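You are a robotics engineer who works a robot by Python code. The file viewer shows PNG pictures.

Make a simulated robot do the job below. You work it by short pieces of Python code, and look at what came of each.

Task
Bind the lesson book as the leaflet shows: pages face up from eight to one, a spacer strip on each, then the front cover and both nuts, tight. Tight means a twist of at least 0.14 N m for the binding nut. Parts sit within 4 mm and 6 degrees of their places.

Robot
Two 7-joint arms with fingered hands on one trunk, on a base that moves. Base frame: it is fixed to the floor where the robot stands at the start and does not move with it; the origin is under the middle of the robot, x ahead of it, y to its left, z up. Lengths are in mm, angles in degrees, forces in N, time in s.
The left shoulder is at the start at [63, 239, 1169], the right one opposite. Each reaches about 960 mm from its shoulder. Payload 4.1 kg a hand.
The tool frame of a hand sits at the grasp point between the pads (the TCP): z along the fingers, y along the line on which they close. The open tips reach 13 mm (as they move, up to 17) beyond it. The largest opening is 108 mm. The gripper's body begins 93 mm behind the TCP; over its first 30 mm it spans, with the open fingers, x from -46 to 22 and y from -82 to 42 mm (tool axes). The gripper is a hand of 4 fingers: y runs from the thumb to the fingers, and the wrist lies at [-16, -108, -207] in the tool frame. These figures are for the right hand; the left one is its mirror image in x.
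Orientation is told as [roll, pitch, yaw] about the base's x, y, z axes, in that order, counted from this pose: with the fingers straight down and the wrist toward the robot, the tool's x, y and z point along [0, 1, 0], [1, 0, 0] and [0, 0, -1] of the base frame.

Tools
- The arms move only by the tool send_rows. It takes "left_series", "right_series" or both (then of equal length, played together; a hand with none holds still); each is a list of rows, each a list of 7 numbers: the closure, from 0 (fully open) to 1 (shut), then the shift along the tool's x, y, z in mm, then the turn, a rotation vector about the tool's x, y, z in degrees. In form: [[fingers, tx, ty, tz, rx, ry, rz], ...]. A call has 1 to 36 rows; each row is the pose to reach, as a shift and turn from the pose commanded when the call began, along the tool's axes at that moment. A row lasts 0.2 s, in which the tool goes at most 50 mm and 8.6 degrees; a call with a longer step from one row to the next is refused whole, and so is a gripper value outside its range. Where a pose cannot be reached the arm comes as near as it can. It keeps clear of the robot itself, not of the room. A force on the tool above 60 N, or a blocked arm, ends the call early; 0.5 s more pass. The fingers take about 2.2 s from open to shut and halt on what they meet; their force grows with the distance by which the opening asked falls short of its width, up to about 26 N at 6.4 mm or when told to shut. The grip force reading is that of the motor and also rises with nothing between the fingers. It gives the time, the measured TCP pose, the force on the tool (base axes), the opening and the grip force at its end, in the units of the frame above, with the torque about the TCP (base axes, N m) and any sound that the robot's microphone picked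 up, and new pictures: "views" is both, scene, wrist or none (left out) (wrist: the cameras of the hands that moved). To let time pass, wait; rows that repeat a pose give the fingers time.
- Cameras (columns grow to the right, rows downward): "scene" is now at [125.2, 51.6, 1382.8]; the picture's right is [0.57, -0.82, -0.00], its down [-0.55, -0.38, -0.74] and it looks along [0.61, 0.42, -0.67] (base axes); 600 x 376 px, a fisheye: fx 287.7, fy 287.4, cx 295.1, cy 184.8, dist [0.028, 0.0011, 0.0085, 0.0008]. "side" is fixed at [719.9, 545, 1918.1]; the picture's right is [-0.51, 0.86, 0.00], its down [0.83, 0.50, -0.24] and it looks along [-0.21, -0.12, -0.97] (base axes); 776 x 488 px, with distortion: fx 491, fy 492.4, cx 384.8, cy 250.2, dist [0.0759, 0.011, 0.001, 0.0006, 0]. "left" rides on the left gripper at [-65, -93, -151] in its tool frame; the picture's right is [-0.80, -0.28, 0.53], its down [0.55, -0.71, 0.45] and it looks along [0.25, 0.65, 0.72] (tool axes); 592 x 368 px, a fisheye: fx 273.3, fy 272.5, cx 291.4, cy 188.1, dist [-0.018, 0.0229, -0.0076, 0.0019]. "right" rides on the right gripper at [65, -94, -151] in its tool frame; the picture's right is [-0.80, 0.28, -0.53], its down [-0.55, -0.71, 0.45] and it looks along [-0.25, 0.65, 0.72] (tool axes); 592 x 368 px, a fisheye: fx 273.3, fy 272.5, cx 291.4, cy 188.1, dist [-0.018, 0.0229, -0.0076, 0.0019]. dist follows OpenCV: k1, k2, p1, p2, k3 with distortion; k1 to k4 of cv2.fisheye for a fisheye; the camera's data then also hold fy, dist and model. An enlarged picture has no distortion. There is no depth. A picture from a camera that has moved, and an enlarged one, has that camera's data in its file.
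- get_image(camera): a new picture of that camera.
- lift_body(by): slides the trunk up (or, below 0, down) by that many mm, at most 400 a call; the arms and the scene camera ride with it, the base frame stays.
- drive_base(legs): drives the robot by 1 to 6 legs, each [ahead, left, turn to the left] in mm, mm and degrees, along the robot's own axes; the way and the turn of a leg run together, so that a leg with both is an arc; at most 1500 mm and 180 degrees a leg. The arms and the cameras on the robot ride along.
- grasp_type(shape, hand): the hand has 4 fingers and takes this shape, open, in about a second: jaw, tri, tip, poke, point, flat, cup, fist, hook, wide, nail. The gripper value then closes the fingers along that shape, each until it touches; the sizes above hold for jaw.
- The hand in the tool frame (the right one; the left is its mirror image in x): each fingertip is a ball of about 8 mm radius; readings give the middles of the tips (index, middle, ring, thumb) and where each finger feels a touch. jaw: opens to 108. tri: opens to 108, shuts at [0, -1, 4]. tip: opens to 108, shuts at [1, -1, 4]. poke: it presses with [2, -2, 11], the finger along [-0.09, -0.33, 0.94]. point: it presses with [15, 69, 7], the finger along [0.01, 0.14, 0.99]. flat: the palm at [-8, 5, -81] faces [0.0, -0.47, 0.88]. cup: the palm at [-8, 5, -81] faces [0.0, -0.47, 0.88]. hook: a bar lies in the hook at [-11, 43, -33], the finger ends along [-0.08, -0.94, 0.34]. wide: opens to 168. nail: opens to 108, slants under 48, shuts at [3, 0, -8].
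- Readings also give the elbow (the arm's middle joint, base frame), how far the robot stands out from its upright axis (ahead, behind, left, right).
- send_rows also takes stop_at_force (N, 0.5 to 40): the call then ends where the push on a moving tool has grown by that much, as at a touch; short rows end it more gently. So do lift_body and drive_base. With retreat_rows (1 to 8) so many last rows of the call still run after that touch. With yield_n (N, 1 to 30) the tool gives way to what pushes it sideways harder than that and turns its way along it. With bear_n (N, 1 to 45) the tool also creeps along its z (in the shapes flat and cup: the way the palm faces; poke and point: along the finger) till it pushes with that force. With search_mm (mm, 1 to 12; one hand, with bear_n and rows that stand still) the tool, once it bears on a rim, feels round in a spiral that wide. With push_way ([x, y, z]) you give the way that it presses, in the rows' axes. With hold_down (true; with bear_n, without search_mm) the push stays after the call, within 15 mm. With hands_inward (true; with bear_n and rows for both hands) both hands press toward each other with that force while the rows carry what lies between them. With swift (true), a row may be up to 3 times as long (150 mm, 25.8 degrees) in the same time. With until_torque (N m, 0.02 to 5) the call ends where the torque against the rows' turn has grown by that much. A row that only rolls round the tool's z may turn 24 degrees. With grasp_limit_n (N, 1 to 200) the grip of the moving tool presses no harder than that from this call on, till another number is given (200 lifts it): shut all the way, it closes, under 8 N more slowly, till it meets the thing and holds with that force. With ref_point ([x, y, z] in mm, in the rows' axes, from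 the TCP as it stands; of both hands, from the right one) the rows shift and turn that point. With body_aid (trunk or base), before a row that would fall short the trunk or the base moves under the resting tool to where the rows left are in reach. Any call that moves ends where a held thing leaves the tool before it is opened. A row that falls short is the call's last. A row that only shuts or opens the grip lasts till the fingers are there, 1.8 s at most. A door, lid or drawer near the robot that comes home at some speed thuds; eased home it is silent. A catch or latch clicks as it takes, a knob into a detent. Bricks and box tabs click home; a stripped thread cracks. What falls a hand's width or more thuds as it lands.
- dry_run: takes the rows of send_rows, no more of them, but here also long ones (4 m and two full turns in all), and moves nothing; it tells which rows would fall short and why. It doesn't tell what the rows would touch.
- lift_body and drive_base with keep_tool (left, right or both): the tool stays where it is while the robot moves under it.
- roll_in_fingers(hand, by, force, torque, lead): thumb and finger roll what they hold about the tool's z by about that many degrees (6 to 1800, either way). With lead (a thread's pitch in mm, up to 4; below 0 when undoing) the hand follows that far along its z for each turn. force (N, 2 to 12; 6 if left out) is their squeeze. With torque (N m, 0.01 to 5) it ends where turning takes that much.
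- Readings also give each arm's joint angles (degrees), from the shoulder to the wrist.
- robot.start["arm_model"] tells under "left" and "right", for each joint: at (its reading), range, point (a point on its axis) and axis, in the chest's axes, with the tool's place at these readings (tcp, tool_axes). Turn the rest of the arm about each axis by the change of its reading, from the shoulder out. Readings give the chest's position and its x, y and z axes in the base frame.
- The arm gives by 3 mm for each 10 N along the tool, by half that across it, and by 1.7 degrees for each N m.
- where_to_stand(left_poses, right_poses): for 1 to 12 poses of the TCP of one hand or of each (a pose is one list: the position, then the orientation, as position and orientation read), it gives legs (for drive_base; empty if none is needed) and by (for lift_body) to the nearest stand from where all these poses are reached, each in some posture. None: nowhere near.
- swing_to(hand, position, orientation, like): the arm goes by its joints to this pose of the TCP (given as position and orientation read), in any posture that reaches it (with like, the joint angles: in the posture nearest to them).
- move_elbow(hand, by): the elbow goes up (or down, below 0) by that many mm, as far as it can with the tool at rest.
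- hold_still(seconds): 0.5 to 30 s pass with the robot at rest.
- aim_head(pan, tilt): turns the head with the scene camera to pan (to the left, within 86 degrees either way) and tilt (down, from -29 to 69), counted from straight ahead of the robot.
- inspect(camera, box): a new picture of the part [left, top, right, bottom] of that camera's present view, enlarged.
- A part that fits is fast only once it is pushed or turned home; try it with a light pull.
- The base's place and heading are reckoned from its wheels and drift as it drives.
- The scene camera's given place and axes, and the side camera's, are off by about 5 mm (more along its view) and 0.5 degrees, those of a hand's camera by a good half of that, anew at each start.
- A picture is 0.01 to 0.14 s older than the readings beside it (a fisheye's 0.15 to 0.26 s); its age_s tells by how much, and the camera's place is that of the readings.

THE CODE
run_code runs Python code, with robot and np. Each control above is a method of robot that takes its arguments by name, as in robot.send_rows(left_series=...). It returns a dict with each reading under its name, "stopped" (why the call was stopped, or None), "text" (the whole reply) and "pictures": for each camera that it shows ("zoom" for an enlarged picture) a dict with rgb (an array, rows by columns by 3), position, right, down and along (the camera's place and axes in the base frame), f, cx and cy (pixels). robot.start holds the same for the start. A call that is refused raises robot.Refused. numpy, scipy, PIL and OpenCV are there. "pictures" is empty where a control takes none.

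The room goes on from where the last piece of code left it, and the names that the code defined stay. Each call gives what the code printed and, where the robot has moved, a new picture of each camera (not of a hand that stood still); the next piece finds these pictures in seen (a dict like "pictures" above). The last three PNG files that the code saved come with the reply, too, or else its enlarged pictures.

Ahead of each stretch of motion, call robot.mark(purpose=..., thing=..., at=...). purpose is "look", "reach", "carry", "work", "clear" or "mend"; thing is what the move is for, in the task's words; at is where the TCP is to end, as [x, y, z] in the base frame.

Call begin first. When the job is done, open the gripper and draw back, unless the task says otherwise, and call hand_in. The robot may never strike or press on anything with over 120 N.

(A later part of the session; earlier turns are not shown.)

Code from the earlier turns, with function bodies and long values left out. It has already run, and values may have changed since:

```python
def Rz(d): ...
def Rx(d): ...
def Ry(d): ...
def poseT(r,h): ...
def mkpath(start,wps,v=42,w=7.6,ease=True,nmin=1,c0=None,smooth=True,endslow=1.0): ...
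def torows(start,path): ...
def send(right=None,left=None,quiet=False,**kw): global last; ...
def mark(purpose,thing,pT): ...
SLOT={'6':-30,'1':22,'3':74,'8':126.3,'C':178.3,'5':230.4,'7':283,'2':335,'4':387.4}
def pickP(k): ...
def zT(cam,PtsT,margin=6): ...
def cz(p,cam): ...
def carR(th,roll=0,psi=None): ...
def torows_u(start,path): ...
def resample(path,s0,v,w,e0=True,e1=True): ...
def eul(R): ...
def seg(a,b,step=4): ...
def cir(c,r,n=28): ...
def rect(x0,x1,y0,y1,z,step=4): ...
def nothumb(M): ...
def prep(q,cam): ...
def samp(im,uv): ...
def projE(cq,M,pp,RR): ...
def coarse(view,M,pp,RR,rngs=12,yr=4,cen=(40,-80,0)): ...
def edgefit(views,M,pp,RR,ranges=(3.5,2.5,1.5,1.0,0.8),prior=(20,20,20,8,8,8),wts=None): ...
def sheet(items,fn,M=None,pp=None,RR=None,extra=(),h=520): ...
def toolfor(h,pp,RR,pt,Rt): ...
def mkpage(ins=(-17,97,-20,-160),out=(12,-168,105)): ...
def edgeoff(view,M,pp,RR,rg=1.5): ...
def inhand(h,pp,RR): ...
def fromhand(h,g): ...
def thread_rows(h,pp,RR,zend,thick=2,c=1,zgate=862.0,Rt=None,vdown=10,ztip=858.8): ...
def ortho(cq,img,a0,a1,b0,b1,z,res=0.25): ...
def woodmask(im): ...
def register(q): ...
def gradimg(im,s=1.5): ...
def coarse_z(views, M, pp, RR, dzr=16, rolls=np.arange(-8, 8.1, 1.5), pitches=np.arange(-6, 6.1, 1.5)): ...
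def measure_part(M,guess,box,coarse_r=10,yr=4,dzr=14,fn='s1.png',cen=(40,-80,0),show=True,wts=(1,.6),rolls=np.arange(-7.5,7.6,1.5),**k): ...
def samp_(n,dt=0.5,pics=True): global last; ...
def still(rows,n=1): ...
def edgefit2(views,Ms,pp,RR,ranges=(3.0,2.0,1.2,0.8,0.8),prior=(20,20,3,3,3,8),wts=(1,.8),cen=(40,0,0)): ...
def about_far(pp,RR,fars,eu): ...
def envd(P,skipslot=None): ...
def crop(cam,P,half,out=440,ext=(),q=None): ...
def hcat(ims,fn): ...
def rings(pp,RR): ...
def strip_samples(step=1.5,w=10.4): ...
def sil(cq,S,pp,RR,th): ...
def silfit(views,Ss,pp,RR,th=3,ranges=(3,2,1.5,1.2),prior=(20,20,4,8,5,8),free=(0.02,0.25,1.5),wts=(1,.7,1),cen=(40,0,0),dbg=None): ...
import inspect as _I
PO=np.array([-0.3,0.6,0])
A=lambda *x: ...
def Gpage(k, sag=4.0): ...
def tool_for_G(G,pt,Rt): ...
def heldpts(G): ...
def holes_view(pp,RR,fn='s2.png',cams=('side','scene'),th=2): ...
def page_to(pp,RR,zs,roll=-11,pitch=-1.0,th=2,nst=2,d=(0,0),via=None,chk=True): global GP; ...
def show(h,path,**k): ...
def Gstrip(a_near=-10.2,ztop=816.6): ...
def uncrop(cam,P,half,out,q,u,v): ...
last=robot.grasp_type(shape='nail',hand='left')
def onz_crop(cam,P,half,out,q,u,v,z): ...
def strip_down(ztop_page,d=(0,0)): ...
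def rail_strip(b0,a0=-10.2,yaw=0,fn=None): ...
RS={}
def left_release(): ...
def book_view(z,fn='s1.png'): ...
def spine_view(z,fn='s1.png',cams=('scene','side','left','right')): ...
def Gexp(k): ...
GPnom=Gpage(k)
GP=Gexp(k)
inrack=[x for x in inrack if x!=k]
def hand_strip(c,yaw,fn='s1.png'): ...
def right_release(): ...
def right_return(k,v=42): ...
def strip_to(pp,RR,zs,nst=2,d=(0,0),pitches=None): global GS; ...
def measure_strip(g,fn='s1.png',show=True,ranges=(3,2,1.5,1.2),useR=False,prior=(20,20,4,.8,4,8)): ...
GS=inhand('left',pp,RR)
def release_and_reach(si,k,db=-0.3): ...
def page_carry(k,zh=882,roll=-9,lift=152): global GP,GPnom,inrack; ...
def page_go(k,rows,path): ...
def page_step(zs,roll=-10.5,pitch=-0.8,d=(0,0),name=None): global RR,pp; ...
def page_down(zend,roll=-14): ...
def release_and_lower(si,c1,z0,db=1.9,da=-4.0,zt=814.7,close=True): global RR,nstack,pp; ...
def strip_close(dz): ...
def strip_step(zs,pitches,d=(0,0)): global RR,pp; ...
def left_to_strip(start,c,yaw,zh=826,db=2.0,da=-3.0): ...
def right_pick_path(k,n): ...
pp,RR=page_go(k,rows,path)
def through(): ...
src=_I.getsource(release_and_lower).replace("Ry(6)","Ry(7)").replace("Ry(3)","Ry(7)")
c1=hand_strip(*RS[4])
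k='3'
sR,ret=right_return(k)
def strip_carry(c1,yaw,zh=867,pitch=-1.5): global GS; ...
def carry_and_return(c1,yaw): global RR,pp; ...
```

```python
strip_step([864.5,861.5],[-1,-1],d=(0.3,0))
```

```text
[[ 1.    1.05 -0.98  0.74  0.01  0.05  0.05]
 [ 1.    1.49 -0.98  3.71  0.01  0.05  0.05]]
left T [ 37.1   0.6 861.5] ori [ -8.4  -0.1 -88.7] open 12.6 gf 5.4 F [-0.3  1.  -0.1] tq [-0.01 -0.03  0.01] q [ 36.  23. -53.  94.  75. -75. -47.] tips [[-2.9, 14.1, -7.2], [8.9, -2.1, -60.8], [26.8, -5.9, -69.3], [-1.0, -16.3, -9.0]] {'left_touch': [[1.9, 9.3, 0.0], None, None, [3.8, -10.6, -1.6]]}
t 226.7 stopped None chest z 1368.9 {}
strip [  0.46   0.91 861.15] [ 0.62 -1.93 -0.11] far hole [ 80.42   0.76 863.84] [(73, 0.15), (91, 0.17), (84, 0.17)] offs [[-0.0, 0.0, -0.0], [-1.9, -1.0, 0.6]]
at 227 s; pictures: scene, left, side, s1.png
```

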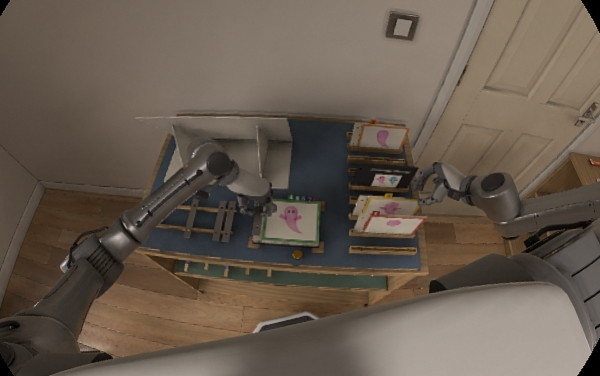

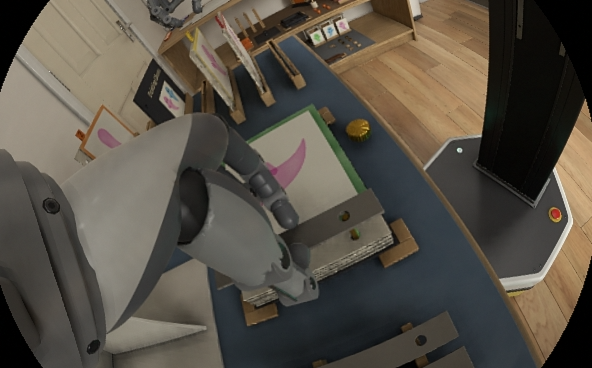

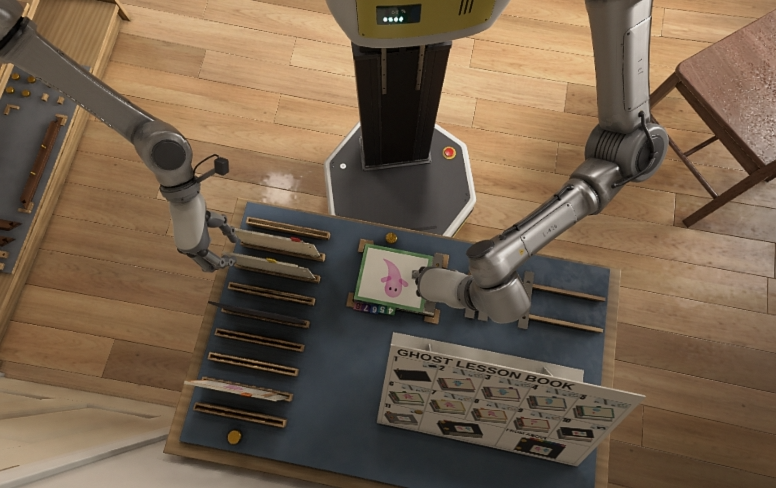

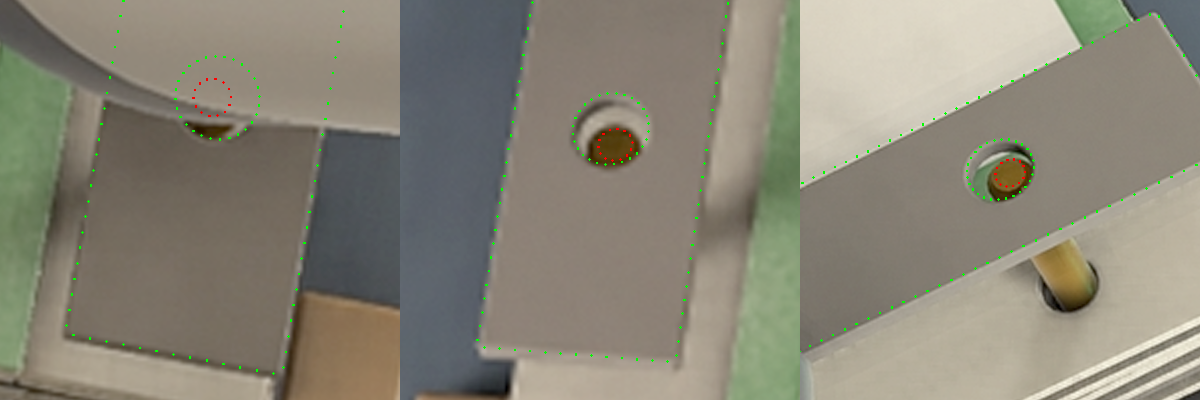

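```python
e0=eul(RR)[1]
strip_step([860,856,852.5],[e0]*3,d=(0.15,0.1))
okS=lambda e0:(pp+80*RR[:,0])[2]<857.5 and pp[2]<857.5 and abs(eul(RR)[1]-e0)<2.5
print(okS(e0))
if okS(e0):
    strip_down(831.2,d=(0,0.3))
    RS[3],im=rail_strip(211)
    q=zT('side',[(SLOT[k]-40,-250,931),(SLOT[k]+40,-460,931)],10)
    top=np.array([(SLOT[k],b,931.4) for b in np.linspace(-263,-443,25)])
    hcat([im,crop('side',(SLOT[k],-360,931),110,600,[(top,(0,255,0))],q)],'s2.png')
```

```text
[[ 1.   -0.47  0.14  1.23 -0.02  0.   -0.11]
 [ 1.    0.12  0.13  5.18 -0.02  0.   -0.11]
 [ 1.    0.63  0.13  8.65 -0.02  0.   -0.11]]
left T [ 36.    0.2 853.1] ori [ -8.4  -0.1 -88.7] open 12.6 gf 4.9 F [ 0.6 -1.1 -0.4] tq [0.   0.01 0.02] q [ 36.  23. -54.  94.  74. -74. -48.] tips [[-2.9, 14.1, -7.2], [8.9, -2.1, -60.8], [26.8, -5.9, -69.3], [-1.0, -16.3, -9.0]] {'left_touch': [[2.3, 10.2, -0.2], None, None, [4.3, -11.2, 0.2]]}
t 227.8 stopped None chest z 1368.9 {}
strip [ -0.46   0.49 854.95] [ 0.58 -1.09  0.14] far hole [ 79.52   0.69 856.47] [(63, 0.2), (73, 0.1), (66, 0.04)] offs [[-0.0, -0.1, -0.0], [0.2, -0.8, 0.2]]
True
left T [ 36.    1.9 834.6] ori [ -8.3  -0.1 -88.5] open 12.6 gf 4.8 F [0.1 0.6 0.4] tq [-0.04  0.   -0.01] q [ 35.  22. -54.  91.  74. -73. -50.] tips [[-2.9, 14.1, -7.2], [8.9, -2.1, -60.8], [26.8, -5.9, -69.3], [-1.0, -16.3, -9.0]] {'left_touch': [[3.3, 10.5, 0.2], None, None, [3.7, -10.7, -0.8]]}
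t 229.1 stopped None chest z 1368.9 {}
rail strip centre [ 29.82 211.84 816.6 ] yaw -0.13 [(211, 0.22)]
at 229 s; pictures: scene, left, side, s1.png, s2.png
```

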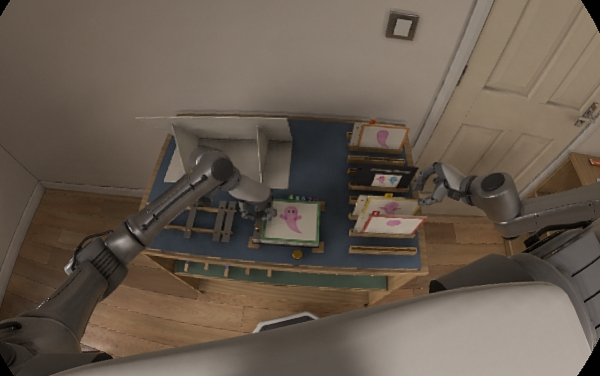

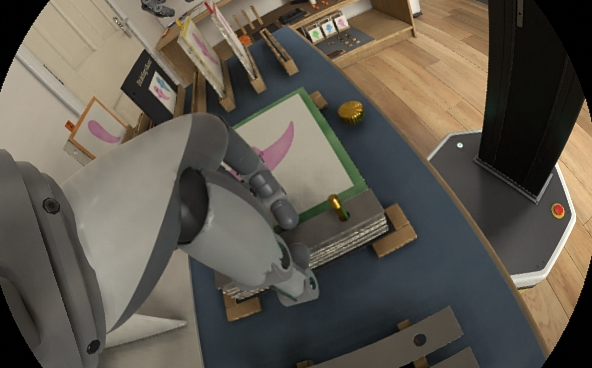

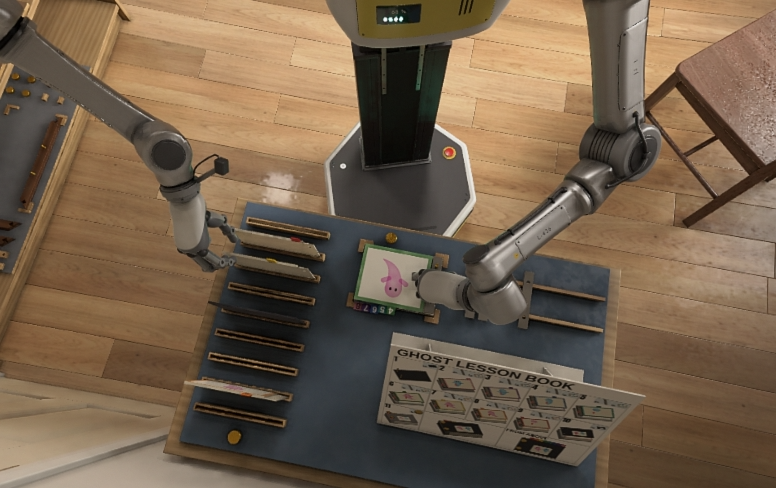

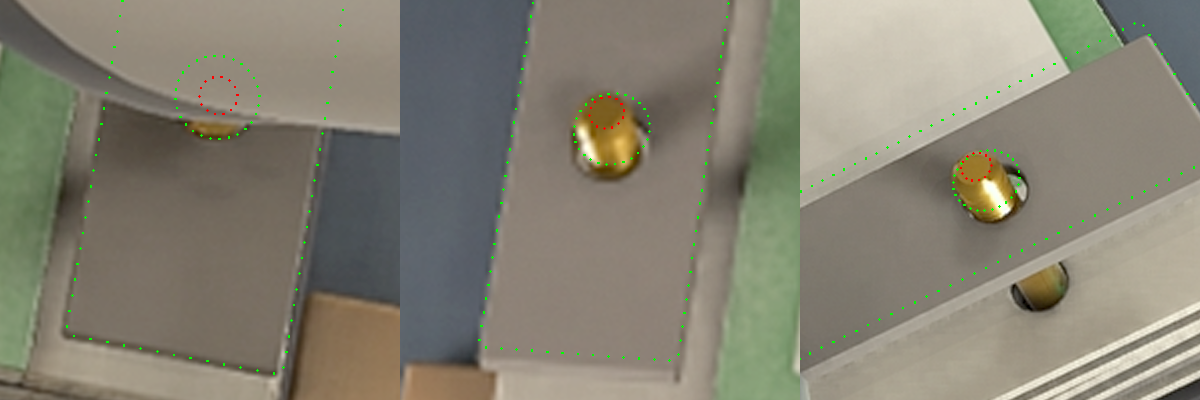

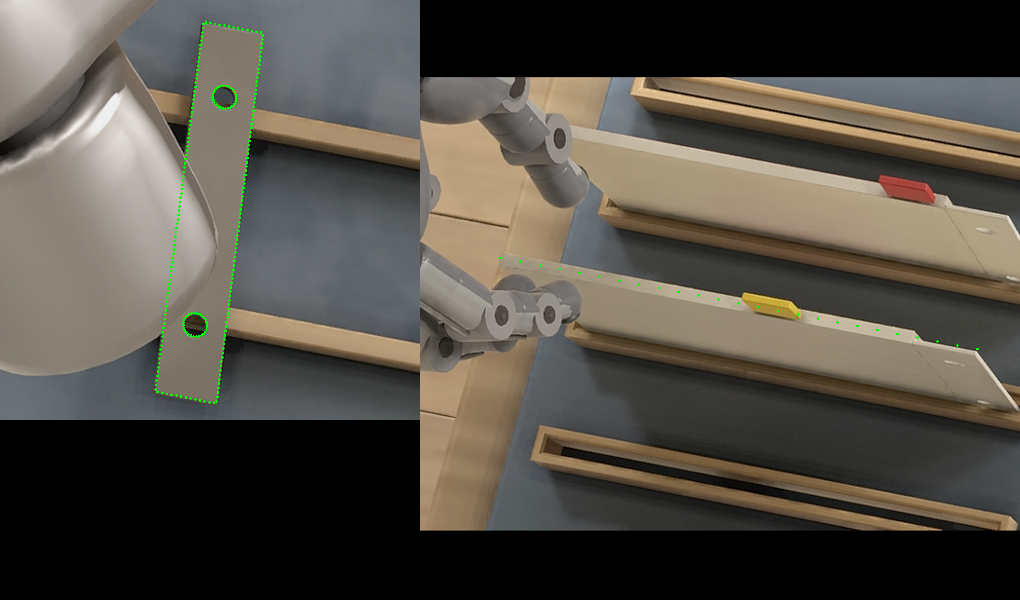

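```python
release_and_reach(3,k,db=-1.5); zh1=poseT(last,'left')[0][2]
spine_view(831.2,cams=('scene','side','left'))
def page_carry(k,zh=880,roll=-9,lift=152,wps=None):
    global GP,GPnom,inrack
    GPnom=Gpage(k); GP=Gexp(k); ph,Rh=tool_for_G(GP,(PO[0]+1,PO[1]-2,zh),Ry(-1)@Rx(roll))
    sR=poseT(last,'right'); p,R=sR; a=SLOT[k]
    if wps is not None: wps=[(p+[0,0,36],R,1)]+wps+[(ph+[0,-4,30],Rh,1),(ph,Rh,1)]
    elif a>150: wps=[(p+[0,0,40],R,1),(p+[-2,5,lift],R,1),(A(120+.36*(a-20),-335,942+lift),carR(22,0),1),(A(105+.07*a,-212,1052),carR(63,2),1),(A(95,-155,975),carR(85,6),1),(ph,Rh,1)]
    else: wps=[(p+[0,0,36],R,1),(p+[0,-8,62],carR(12),1),(A(a+.35*(90-a),-410,1005),carR(42,0),1),(A(a+.7*(90-a),-335,1022),carR(70,2),1),(A(87,-205,995),carR(86,4),1),(ph+[0,-4,30],Rh,1),(ph,Rh,1)]
    path=mkpath(sR,wps,c0=1,v=40,w=7); inrack=[x for x in inrack if x!=k]
    show('right',path,held=heldpts(GP)); rows=torows(sR,path); print(robot.dry_run(right_series=rows)['text'][:22])
    return rows,path
rows,path=page_carry(k,wps=[(A(95,-420,990),carR(10),1),(A(130,-415,1022),carR(30),1),(A(138,-380,1040),carR(52,1),1),(A(120,-300,1035),carR(73,3),1),(A(95,-200,1000),carR(86,5),1)])
```

```text
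left T [ 26.7 209.9 824.2] ori [ -7.2   0.4 -89.9] open 22.5 gf 0.0 F [-0.2  0.5  0.4] tq [ 0.01 -0.   -0.01] q [ 34.  36. -46.  81.  87. -79. -74.] tips [[-2.1, 19.6, -7.8], [8.6, -4.6, -51.2], [27.0, -7.9, -60.5], [0.6, -19.0, -9.2]] {}
right T [  76.4 -417.2  917.8] ori [18.7 -0.1  0.1] open 4.0 gf 2.4 F [ 0.3 -0.6  0.5] tq [ 0.03 -0.01  0.02] q [ -3.  90. -62. 121. -31. -31. 142.] tips [[9.9, 7.5, 4.9], [-9.2, 7.9, 3.5], [-26.7, -6.2, -59.0], [-0.1, -11.7, 2.8]] {'right_touch': [[9.2, 0.0, 5.6], None, None, [-0.1, -5.3, 2.7]]}
t 233.3 stopped None chest z 1369.0 {}
0 [ 76 -417 937] [ -5 92 -59 124 -28 -31 139] hand 21 ('pg1', 12) held -1 slot3
1 [ 80 -418 969] [ -5 97 -56 128 -21 -30 137] hand 48 ('pg1', 2) held 30 slot3
2 [ 93 -420 988] [ 4 101 -60 130  1 -25 124] hand 71 ('pg1', 2) held 50 slot3
3 [ 107 -419 1002] [ 18 103 -66 132 29 -26 103] hand 78 ('pgC', 4) held 52 pg1
4 [ 121 -418 1013] [ 29 102 -68 130 58 -32 84] hand 79 ('pgC', 4) held 52 pg1
5 [ 130 -415 1022] [ 35 99 -68 127 78 -40 71] hand 82 ('pgC', 4) held 49 pg1
6 [ 134 -409 1029] [ 40 96 -66 122 90 -48 65] hand 86 ('pgC', 4) held 41 pg1
7 [ 137 -398 1036] [ 43 93 -65 118 98 -57 62] hand 89 ('pgC', 4) held 33 tab1
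8 [ 138 -384 1040] [ 46 88 -64 113 104 -65 61] hand 90 ('pgC', 6) held 28 tab1
9 [ 136 -366 1040] [ 48 83 -65 108 108 -72 62] hand 85 ('pgC', 6) held 27 tab1
10 [ 131 -342 1038] [ 50 79 -65 104 112 -78 64] hand 79 ('pgC', 6) held 33 tab1
11 [ 123 -311 1036] [ 52 73 -66 101 116 -82 67] hand 74 ('pgC', 6) held 44 tab1
12 [ 113 -274 1030] [ 53 68 -67 97 119 -85 70] hand 68 ('pgC', 6) held 56 tab1
13 [ 103 -238 1018] [ 54 62 -68 94 120 -86 73] hand 56 ('pgC', 10) held 62 tab1
14 [ 95 -203 1002] [ 54 56 -69 90 121 -87 76] hand 40 ('pgC', 10) held 69 pg1
15 [ 92 -172 978] [ 54 50 -70 84 121 -88 77] hand 35 ('pgC', 11) held 60 strut
16 [ 90 -148 947] [ 54 44 -71 77 120 -89 77] hand 37 ('pgC', 15) held 53 strut
17 [ 90 -140 919] [ 53 40 -72 71 118 -89 75] hand 34 ('leaf', 19) held 33 posts
18 [ 90 -139 903] [ 52 38 -72 68 117 -89 73] hand 29 ('leaf', 19) held 18 posts

every row is in reach
at 233 s; pictures: scene, right, left, side, s1.png, s2.png
```

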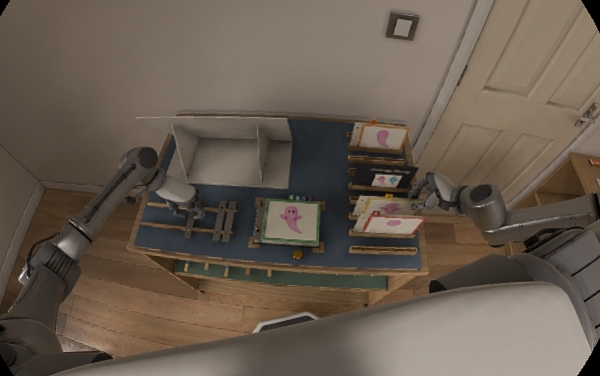

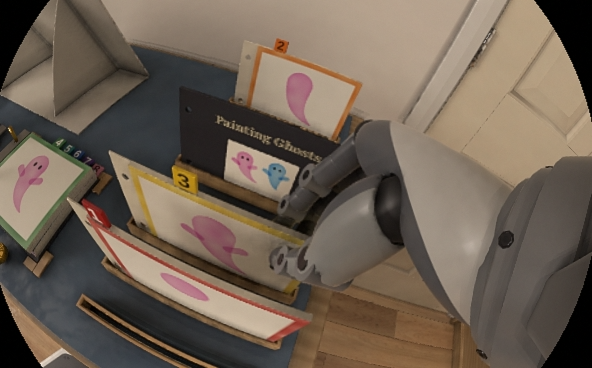

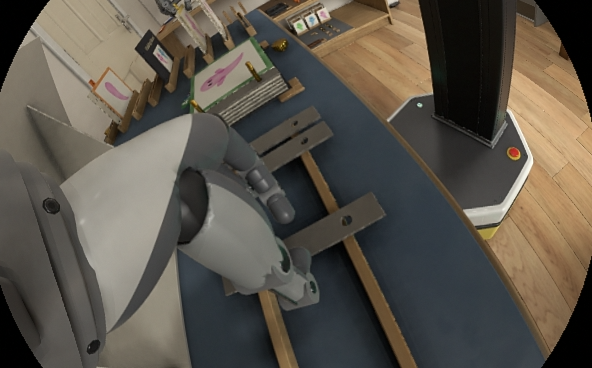

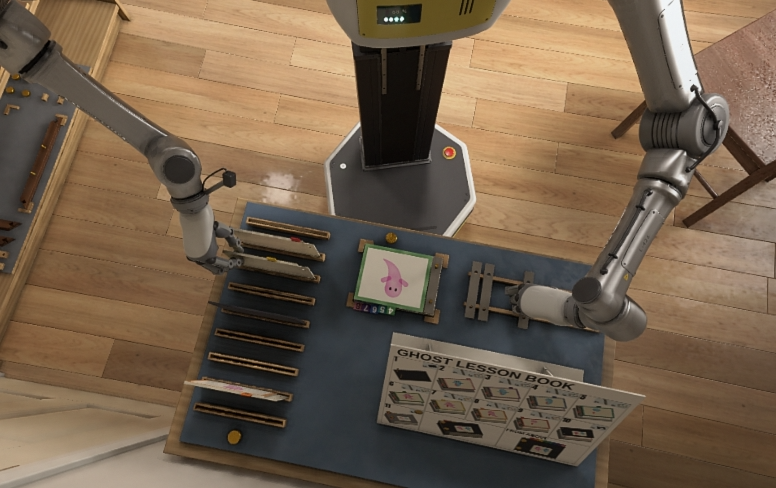

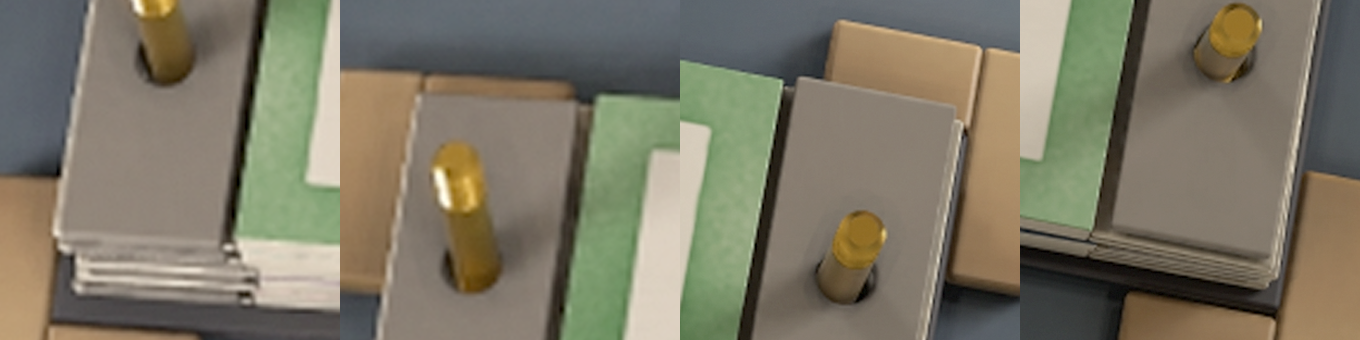

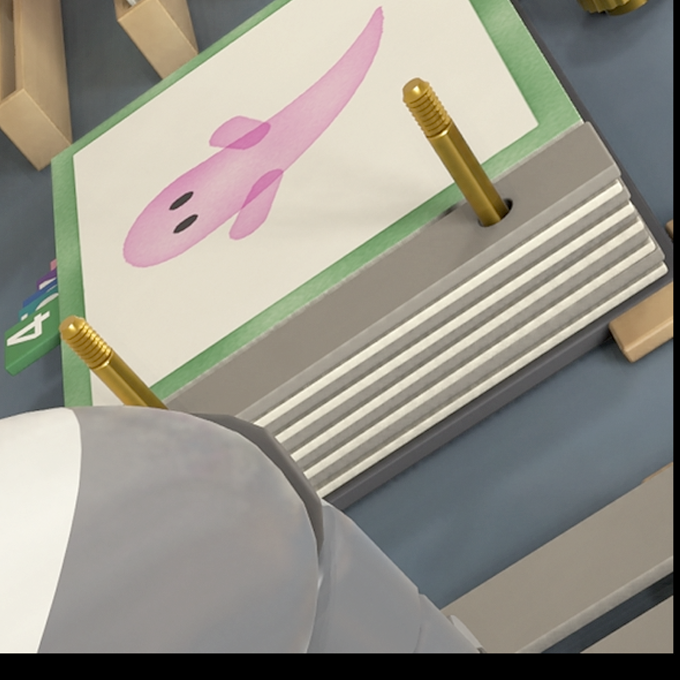

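```python
send(right=[[1,0,0,0,0,0,0]],grasp_limit_n=15)
if last['right_gripper_force']>10 and last['right_touch'][1] is not None:
    pp,RR=page_go(k,rows,path)
```

```text
right T [  76.5 -417.1  917.7] ori [18.8 -0.1  0.1] open 2.2 gf 14.7 F [ 0.4  0.2 -0.2] tq [ 0.02 -0.07  0.  ] q [ -3.  90. -62. 120. -31. -31. 142.] tips [[8.6, 5.4, 3.9], [-10.3, 6.1, 3.5], [-27.5, -6.8, -63.9], [1.5, -10.2, 2.8]] {'right_touch': [[9.4, 0.3, 3.4], [-9.6, 0.8, 3.5], None, [1.2, -4.1, 2.6]]}
t 234.0 stopped None chest z 1369.0 {}
right T [  90.7 -136.9  902.2] ori [-76.6  81.7 -96.1] open 0.0 gf 14.5 F [ 0.5  0.6 -0.8] tq [-0.05 -0.06  0.  ] q [ 56.  39. -79.  68. 123. -85.  70.] tips [[8.1, 6.0, 5.2], [-8.7, 5.1, 4.1], [-26.4, -4.3, -71.2], [1.5, -10.2, 2.8]] {'right_touch': [[8.5, 1.1, 4.5], [-9.7, 1.9, 3.9], None, [1.5, -3.7, 2.4]]}
t 239.4 stopped None chest z 1369.4 {}
guess [  1.1   0.8 879.9] [-8.7 -1.  -0. ]
part [ -3.12  -0.84 876.61] [-10.46  -0.03   1.54] far hole [ 76.85   1.31 876.64] (0.11, 0.95) reg [[0.39, 0.88], [0.82, 0.82]]
part [ -3.12  -0.86 876.65] [-10.42   0.01   1.56] far hole [ 76.85   1.31 876.64] (0.11, 0.95) reg [[0.38, 0.87], [0.8, 0.82]]
at 239 s; pictures: scene, right, side, s1.png
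```

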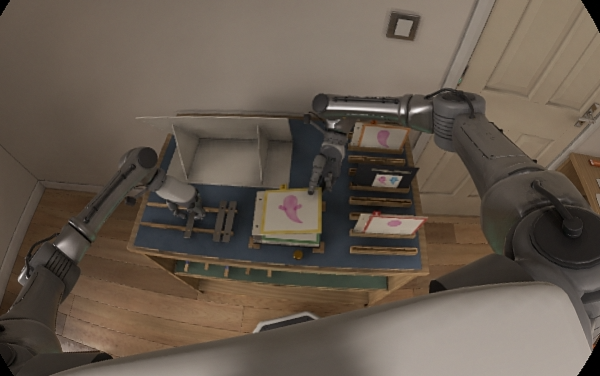

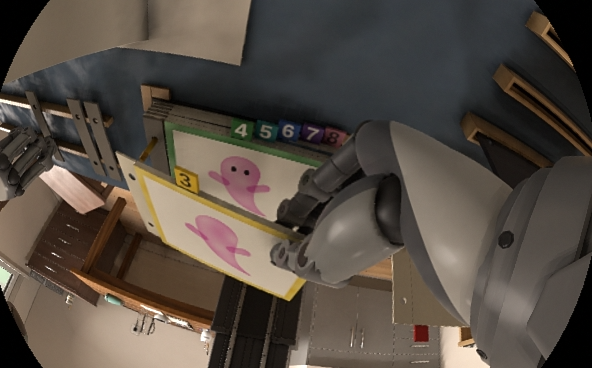

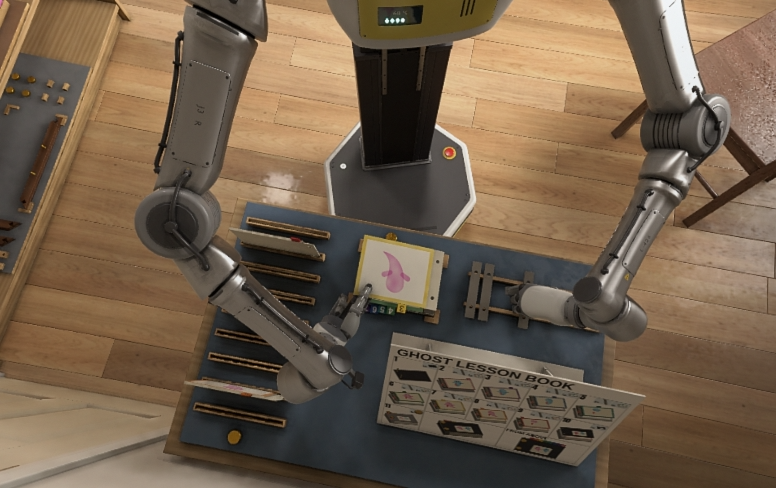

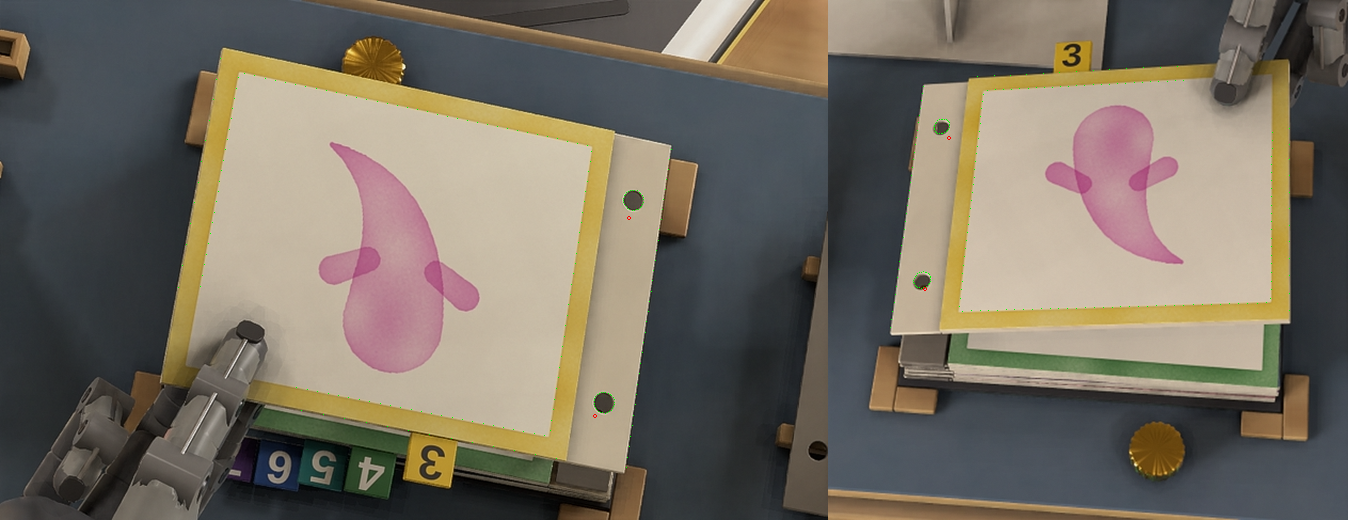

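```python
page_step([867,863],roll=-10.5,pitch=-.3)
```

```text
[[ 1.  -0.   7.7  0.8 -0.1  1.6  0. ]
 [ 1.   0.5 11.7  0.9 -0.1  1.6  0. ]]
right T [  88.8 -138.6  890.5] ori [-74.8  81.5 -96. ] open 0.1 gf 15.2 F [-0.1 -0.8 -0.7] tq [-0.05 -0.07  0.  ] q [ 54.  39. -79.  68. 123. -84.  71.] tips [[8.1, 6.0, 5.2], [-8.7, 5.1, 4.1], [-26.4, -4.3, -71.2], [1.5, -10.2, 2.8]] {'right_touch': [[9.4, 1.3, 4.7], [-8.7, 0.7, 4.1], None, [1.4, -3.6, 3.3]]}
t 240.7 stopped None chest z 1369.4 {}
part [ -1.22   1.02 864.1 ] [-10.58  -0.47  -0.18] far hole [ 78.77   0.77 864.76] (0.12, 0.95) reg [[0.3, 0.84], [0.72, 0.81]]
at 241 s; pictures: scene, right, side, s2.png
```

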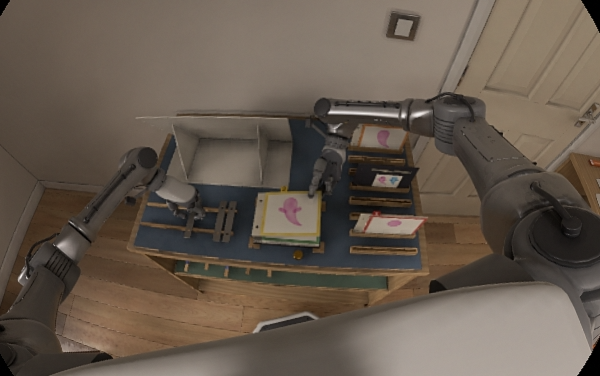

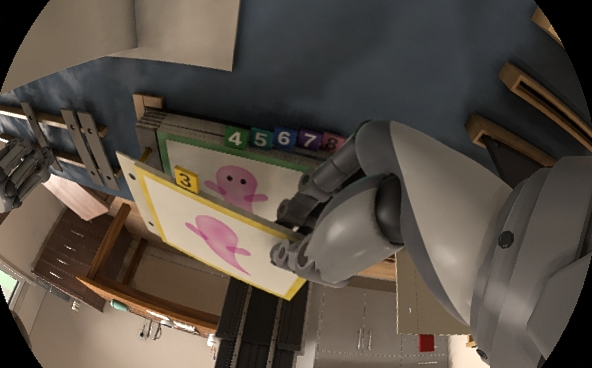

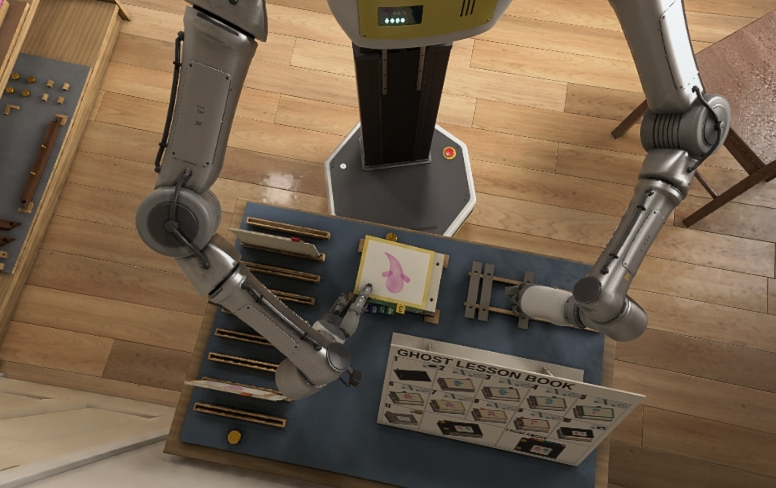

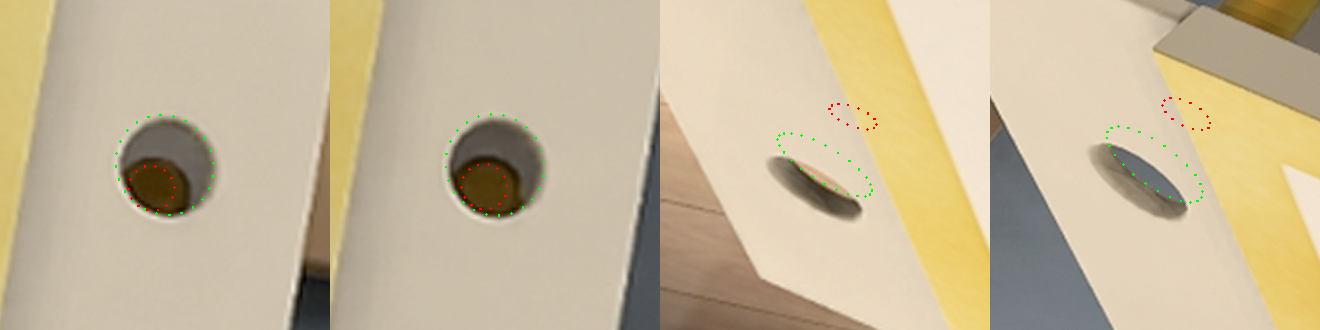

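```python
page_step([862,859,855.5],roll=-10.6,pitch=-.4,d=(0.1,-0.2))
print(through())
if through():
    page_down(842,roll=-13.5); zh2=poseT(last,'left')[0][2]; c1=hand_strip(*RS[3]); print(zh1,zh2)
```

```text
[[ 1.   0.6  0.9 -1.6  0.  -0.2  0. ]
 [ 1.   1.   3.8 -1.5  0.  -0.2  0. ]
 [ 1.   1.5  7.3 -1.4  0.  -0.2  0. ]]
right T [  91.6 -138.8  883. ] ori [-74.8  81.5 -96. ] open 0.1 gf 14.5 F [ 0.5 -0.1 -1.1] tq [-0.04  0.    0.01] q [ 54.  38. -79.  66. 122. -84.  70.] tips [[8.5, 5.1, 4.1], [-8.7, 5.1, 4.1], [-26.4, -4.3, -71.2], [1.5, -10.2, 2.8]] {'right_touch': [[9.3, 1.4, 4.6], [-8.8, 1.9, 3.8], None, [0.5, -3.8, 3.2]]}
t 242.2 stopped None chest z 1369.4 {}
part [  0.62   0.49 857.71] [-10.2   -0.49  -0.22] far hole [ 80.61   0.18 858.4 ] (0.1, 0.96) reg [[0.37, 0.9], [0.79, 0.88]]
True
0 [ 91 -136 877] [ 54 37 -79 65 120 -85 72] hand 12 ('stack2', 6) held 99 

right T [  90.2 -136.4  877.7] ori [-70.9  78.4 -91.8] open 0.5 gf 14.5 F [ 1.2  1.1 -0.8] tq [-0.03 -0.04  0.01] q [ 55.  38. -82.  66. 122. -83.  72.] tips [[8.5, 5.1, 4.1], [-8.7, 5.1, 4.1], [-26.4, -4.3, -71.2], [1.5, -10.2, 2.8]] {'right_touch': [[8.5, 1.1, 4.7], [-8.9, 0.5, 4.1], None, [0.9, -4.7, 2.5]]}
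t 243.3 stopped None chest z 1369.1 {}
hand cam: centre [ 28.73 211.1  816.6 ] yaw -0.04 [(97, 0.07)] in tool [3.36 0.15 5.32]
824.2 822.3
at 243 s; pictures: scene, right, side, s2.png, s1.png
```

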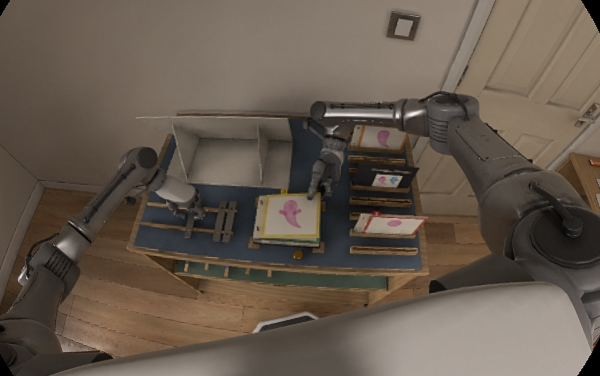

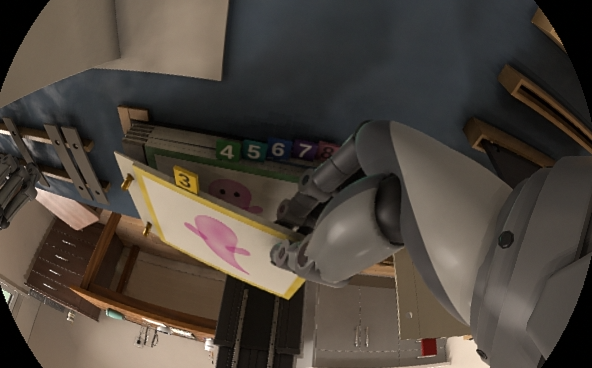

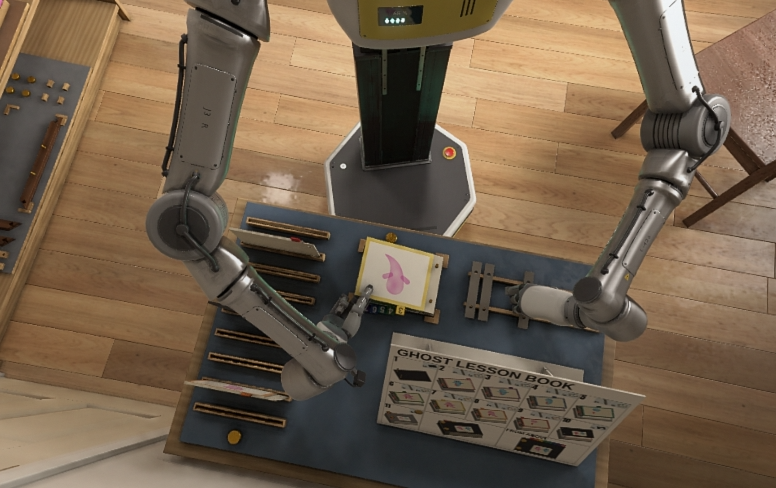

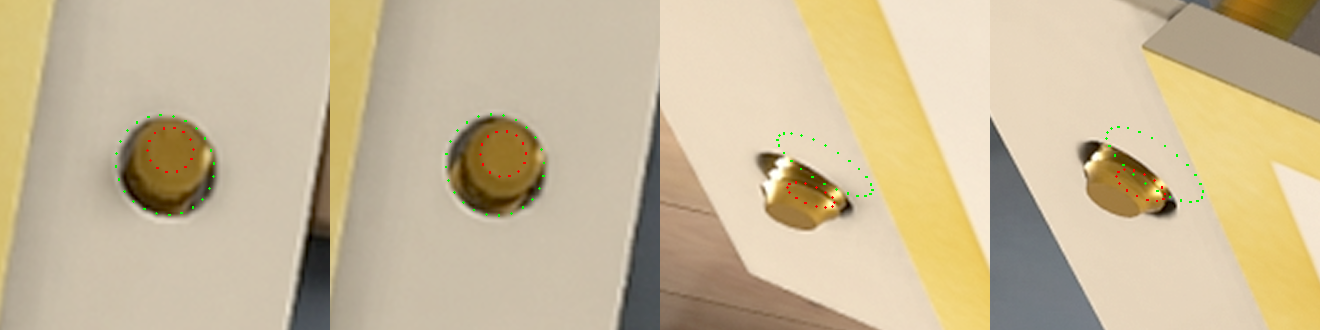

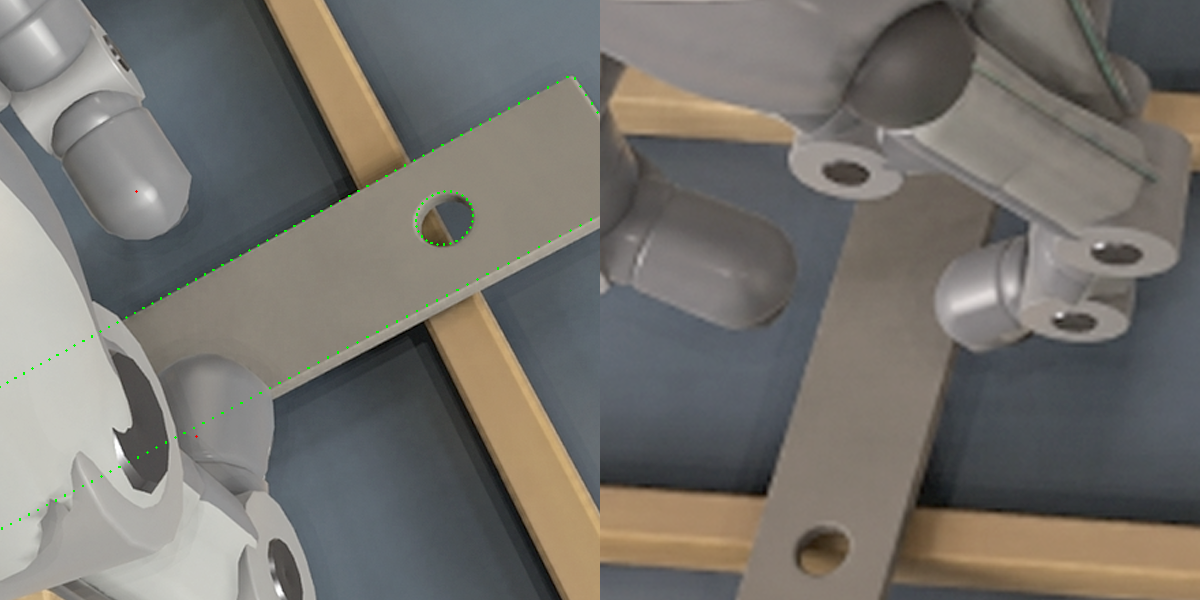

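```python
c1=release_and_lower(3,c1,823.2,db=-0.3,zt=815.0)
```

```text
left T [ 25.8 211.9 816.3] ori [ -6.8   0.2 -90.3] open 22.5 gf 0.2 F [-0.3  0.   1.1] tq [ 0.01  0.03 -0.04] q [ 34.  36. -46.  81.  87. -78. -75.] tips [[-2.1, 19.6, -7.8], [8.6, -4.6, -51.2], [27.0, -7.9, -60.5], [0.6, -19.0, -9.2]] {}
right T [ 144.1 -137.4  886.4] ori [-71.2  78.4 -92. ] open 16.3 gf 0.0 F [-0.   0.2 -0.3] tq [-0.02 -0.    0.01] q [ 58.  30. -78.  46. 121. -93.  64.] tips [[10.4, 15.1, 4.7], [-9.1, 16.0, 3.4], [-26.8, -7.3, -59.8], [0.3, -16.8, 3.5]] {}
t 245.8 stopped None chest z 1369.1 {}
part [  0.37   0.13 832.89] [ 0.12 -0.    0.73] far hole [ 80.37   1.15 832.89] (0.09, 0.9) reg [[0.55, 0.89], [0.98, 0.91]]
hand cam: centre [ 28.11 208.75 816.6 ] yaw -0.04 [(98, 0.11)] in tool [ 2.32  3.08 -0.59]
at 246 s; pictures: scene, right, left, side, s2.png, s1.png
```

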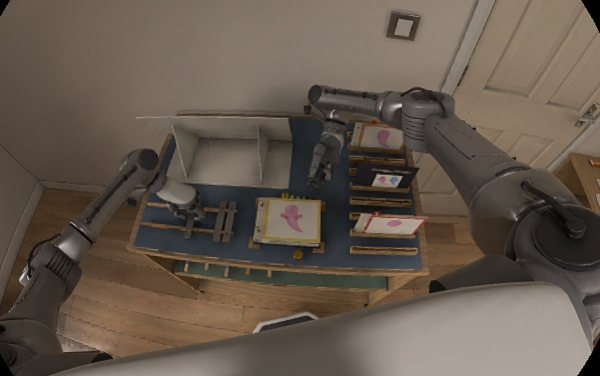

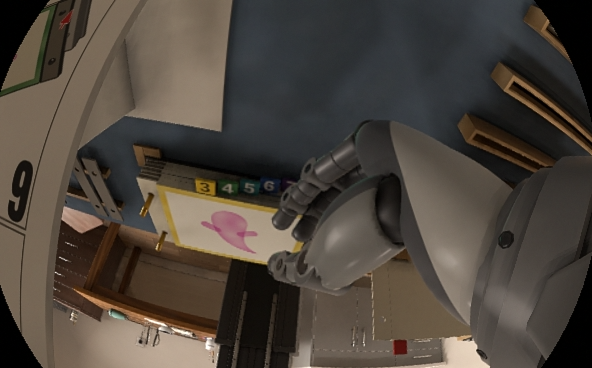

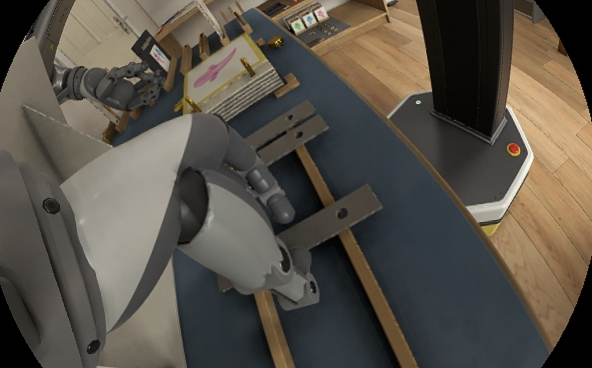

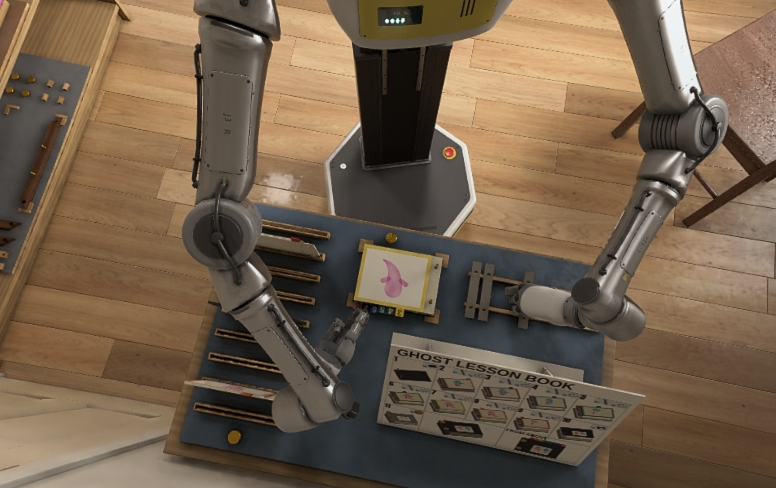

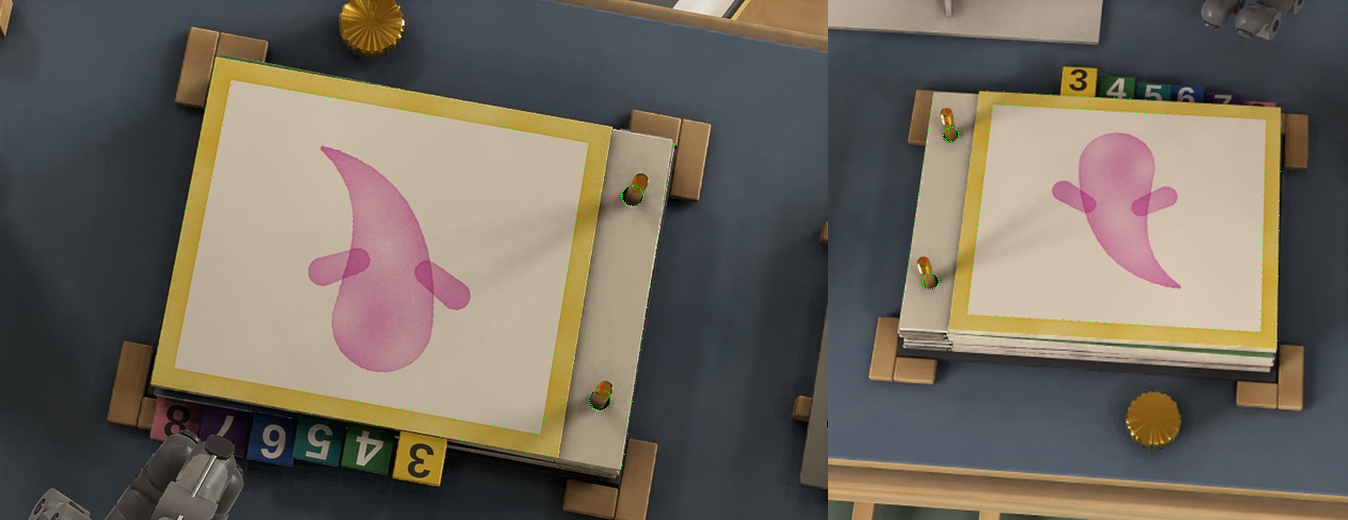

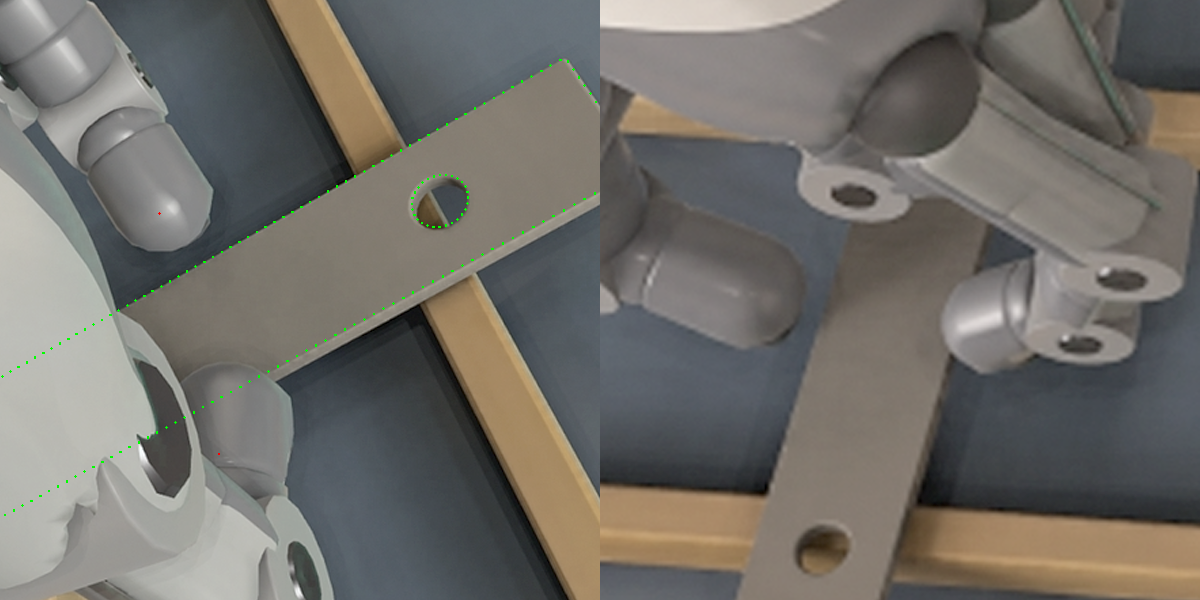

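```python
strip_close(0)
c1=hand_strip(*RS[3])
k='2'; sR,ret=right_return(k); show('right',ret+[(pickP(k),carR(0),.78)]); print(robot.dry_run(right_series=torows(sR,ret+[(pickP(k),carR(0),.78)]))['text'][:30])
```

```text
left T [ 25.7 211.3 816.4] ori [ -6.8   0.2 -90.3] open 13.4 gf 5.0 F [-0.4 -0.1  0.6] tq [ 0.02  0.   -0.02] q [ 34.  36. -46.  81.  87. -78. -75.] tips [[-2.1, 15.5, -6.9], [9.4, -2.8, -56.4], [26.7, -6.7, -65.5], [-1.5, -15.0, -8.9]] {'left_touch': [[2.5, 12.1, -0.7], None, None, [4.3, -9.1, -1.6]]}
t 247.1 stopped None chest z 1369.1 {}
hand cam: centre [ 28.53 206.72 816.6 ] yaw 0.93 [(101, 0.15)] in tool [ 2.83  4.61 -0.55]
0 [ 144 -142 907] [ 58 33 -77 51 121 -93 65] hand 49 ('pgC', 11) held 99 
1 [ 146 -153 940] [ 59 40 -75 62 121 -92 67] hand 41 ('pgC', 11) held 99 
2 [ 152 -177 973] [ 59 48 -74 74 119 -88 69] hand 40 ('pgC', 11) held 99 
3 [ 164 -201 996] [ 60 55 -73 83 116 -84 69] hand 49 ('pgC', 7) held 99 
4 [ 176 -223 1012] [ 60 61 -72 90 112 -80 69] hand 62 ('pgC', 6) held 99 
5 [ 190 -246 1024] [ 60 66 -71 95 108 -75 69] hand 75 ('pgC', 4) held 99 
6 [ 204 -268 1030] [ 59 70 -71 99 103 -71 68] hand 83 ('pgC', 1) held 99 
7 [ 222 -293 1030] [ 57 74 -70 102 97 -66 67] hand 89 ('pgC', 1) held 99 
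8 [ 246 -319 1028] [ 55 77 -69 103 92 -60 65] hand 82 ('tab2', 6) held 99 
9 [ 273 -346 1026] [ 52 79 -69 102 87 -54 63] hand 79 ('tab2', 4) held 99 
10 [ 298 -371 1022] [ 49 81 -68 101 81 -47 62] hand 72 ('tab2', 0) held 99 
11 [ 319 -392 1016] [ 45 82 -68 101 73 -39 63] hand 68 ('pg2', 1) held 99 
12 [ 330 -407 1009] [ 40 83 -67 101 61 -32 70] hand 60 ('pg2', 1) held 99 
13 [ 334 -414 982] [ 33 81 -64 99 47 -26 78] hand 34 ('pg2', 1) held 99 
14 [ 335 -417 965] [ 29 79 -61 97 39 -24 81] hand 18 ('pg2', 1) held 99 
15 [ 335 -417 917] [ 26 73 -60 91 35 -22 81] hand -6 ('pg2', 0) held 99 

every row is in reach
right fi
at 247 s; pictures: scene, left, side, s1.png
```

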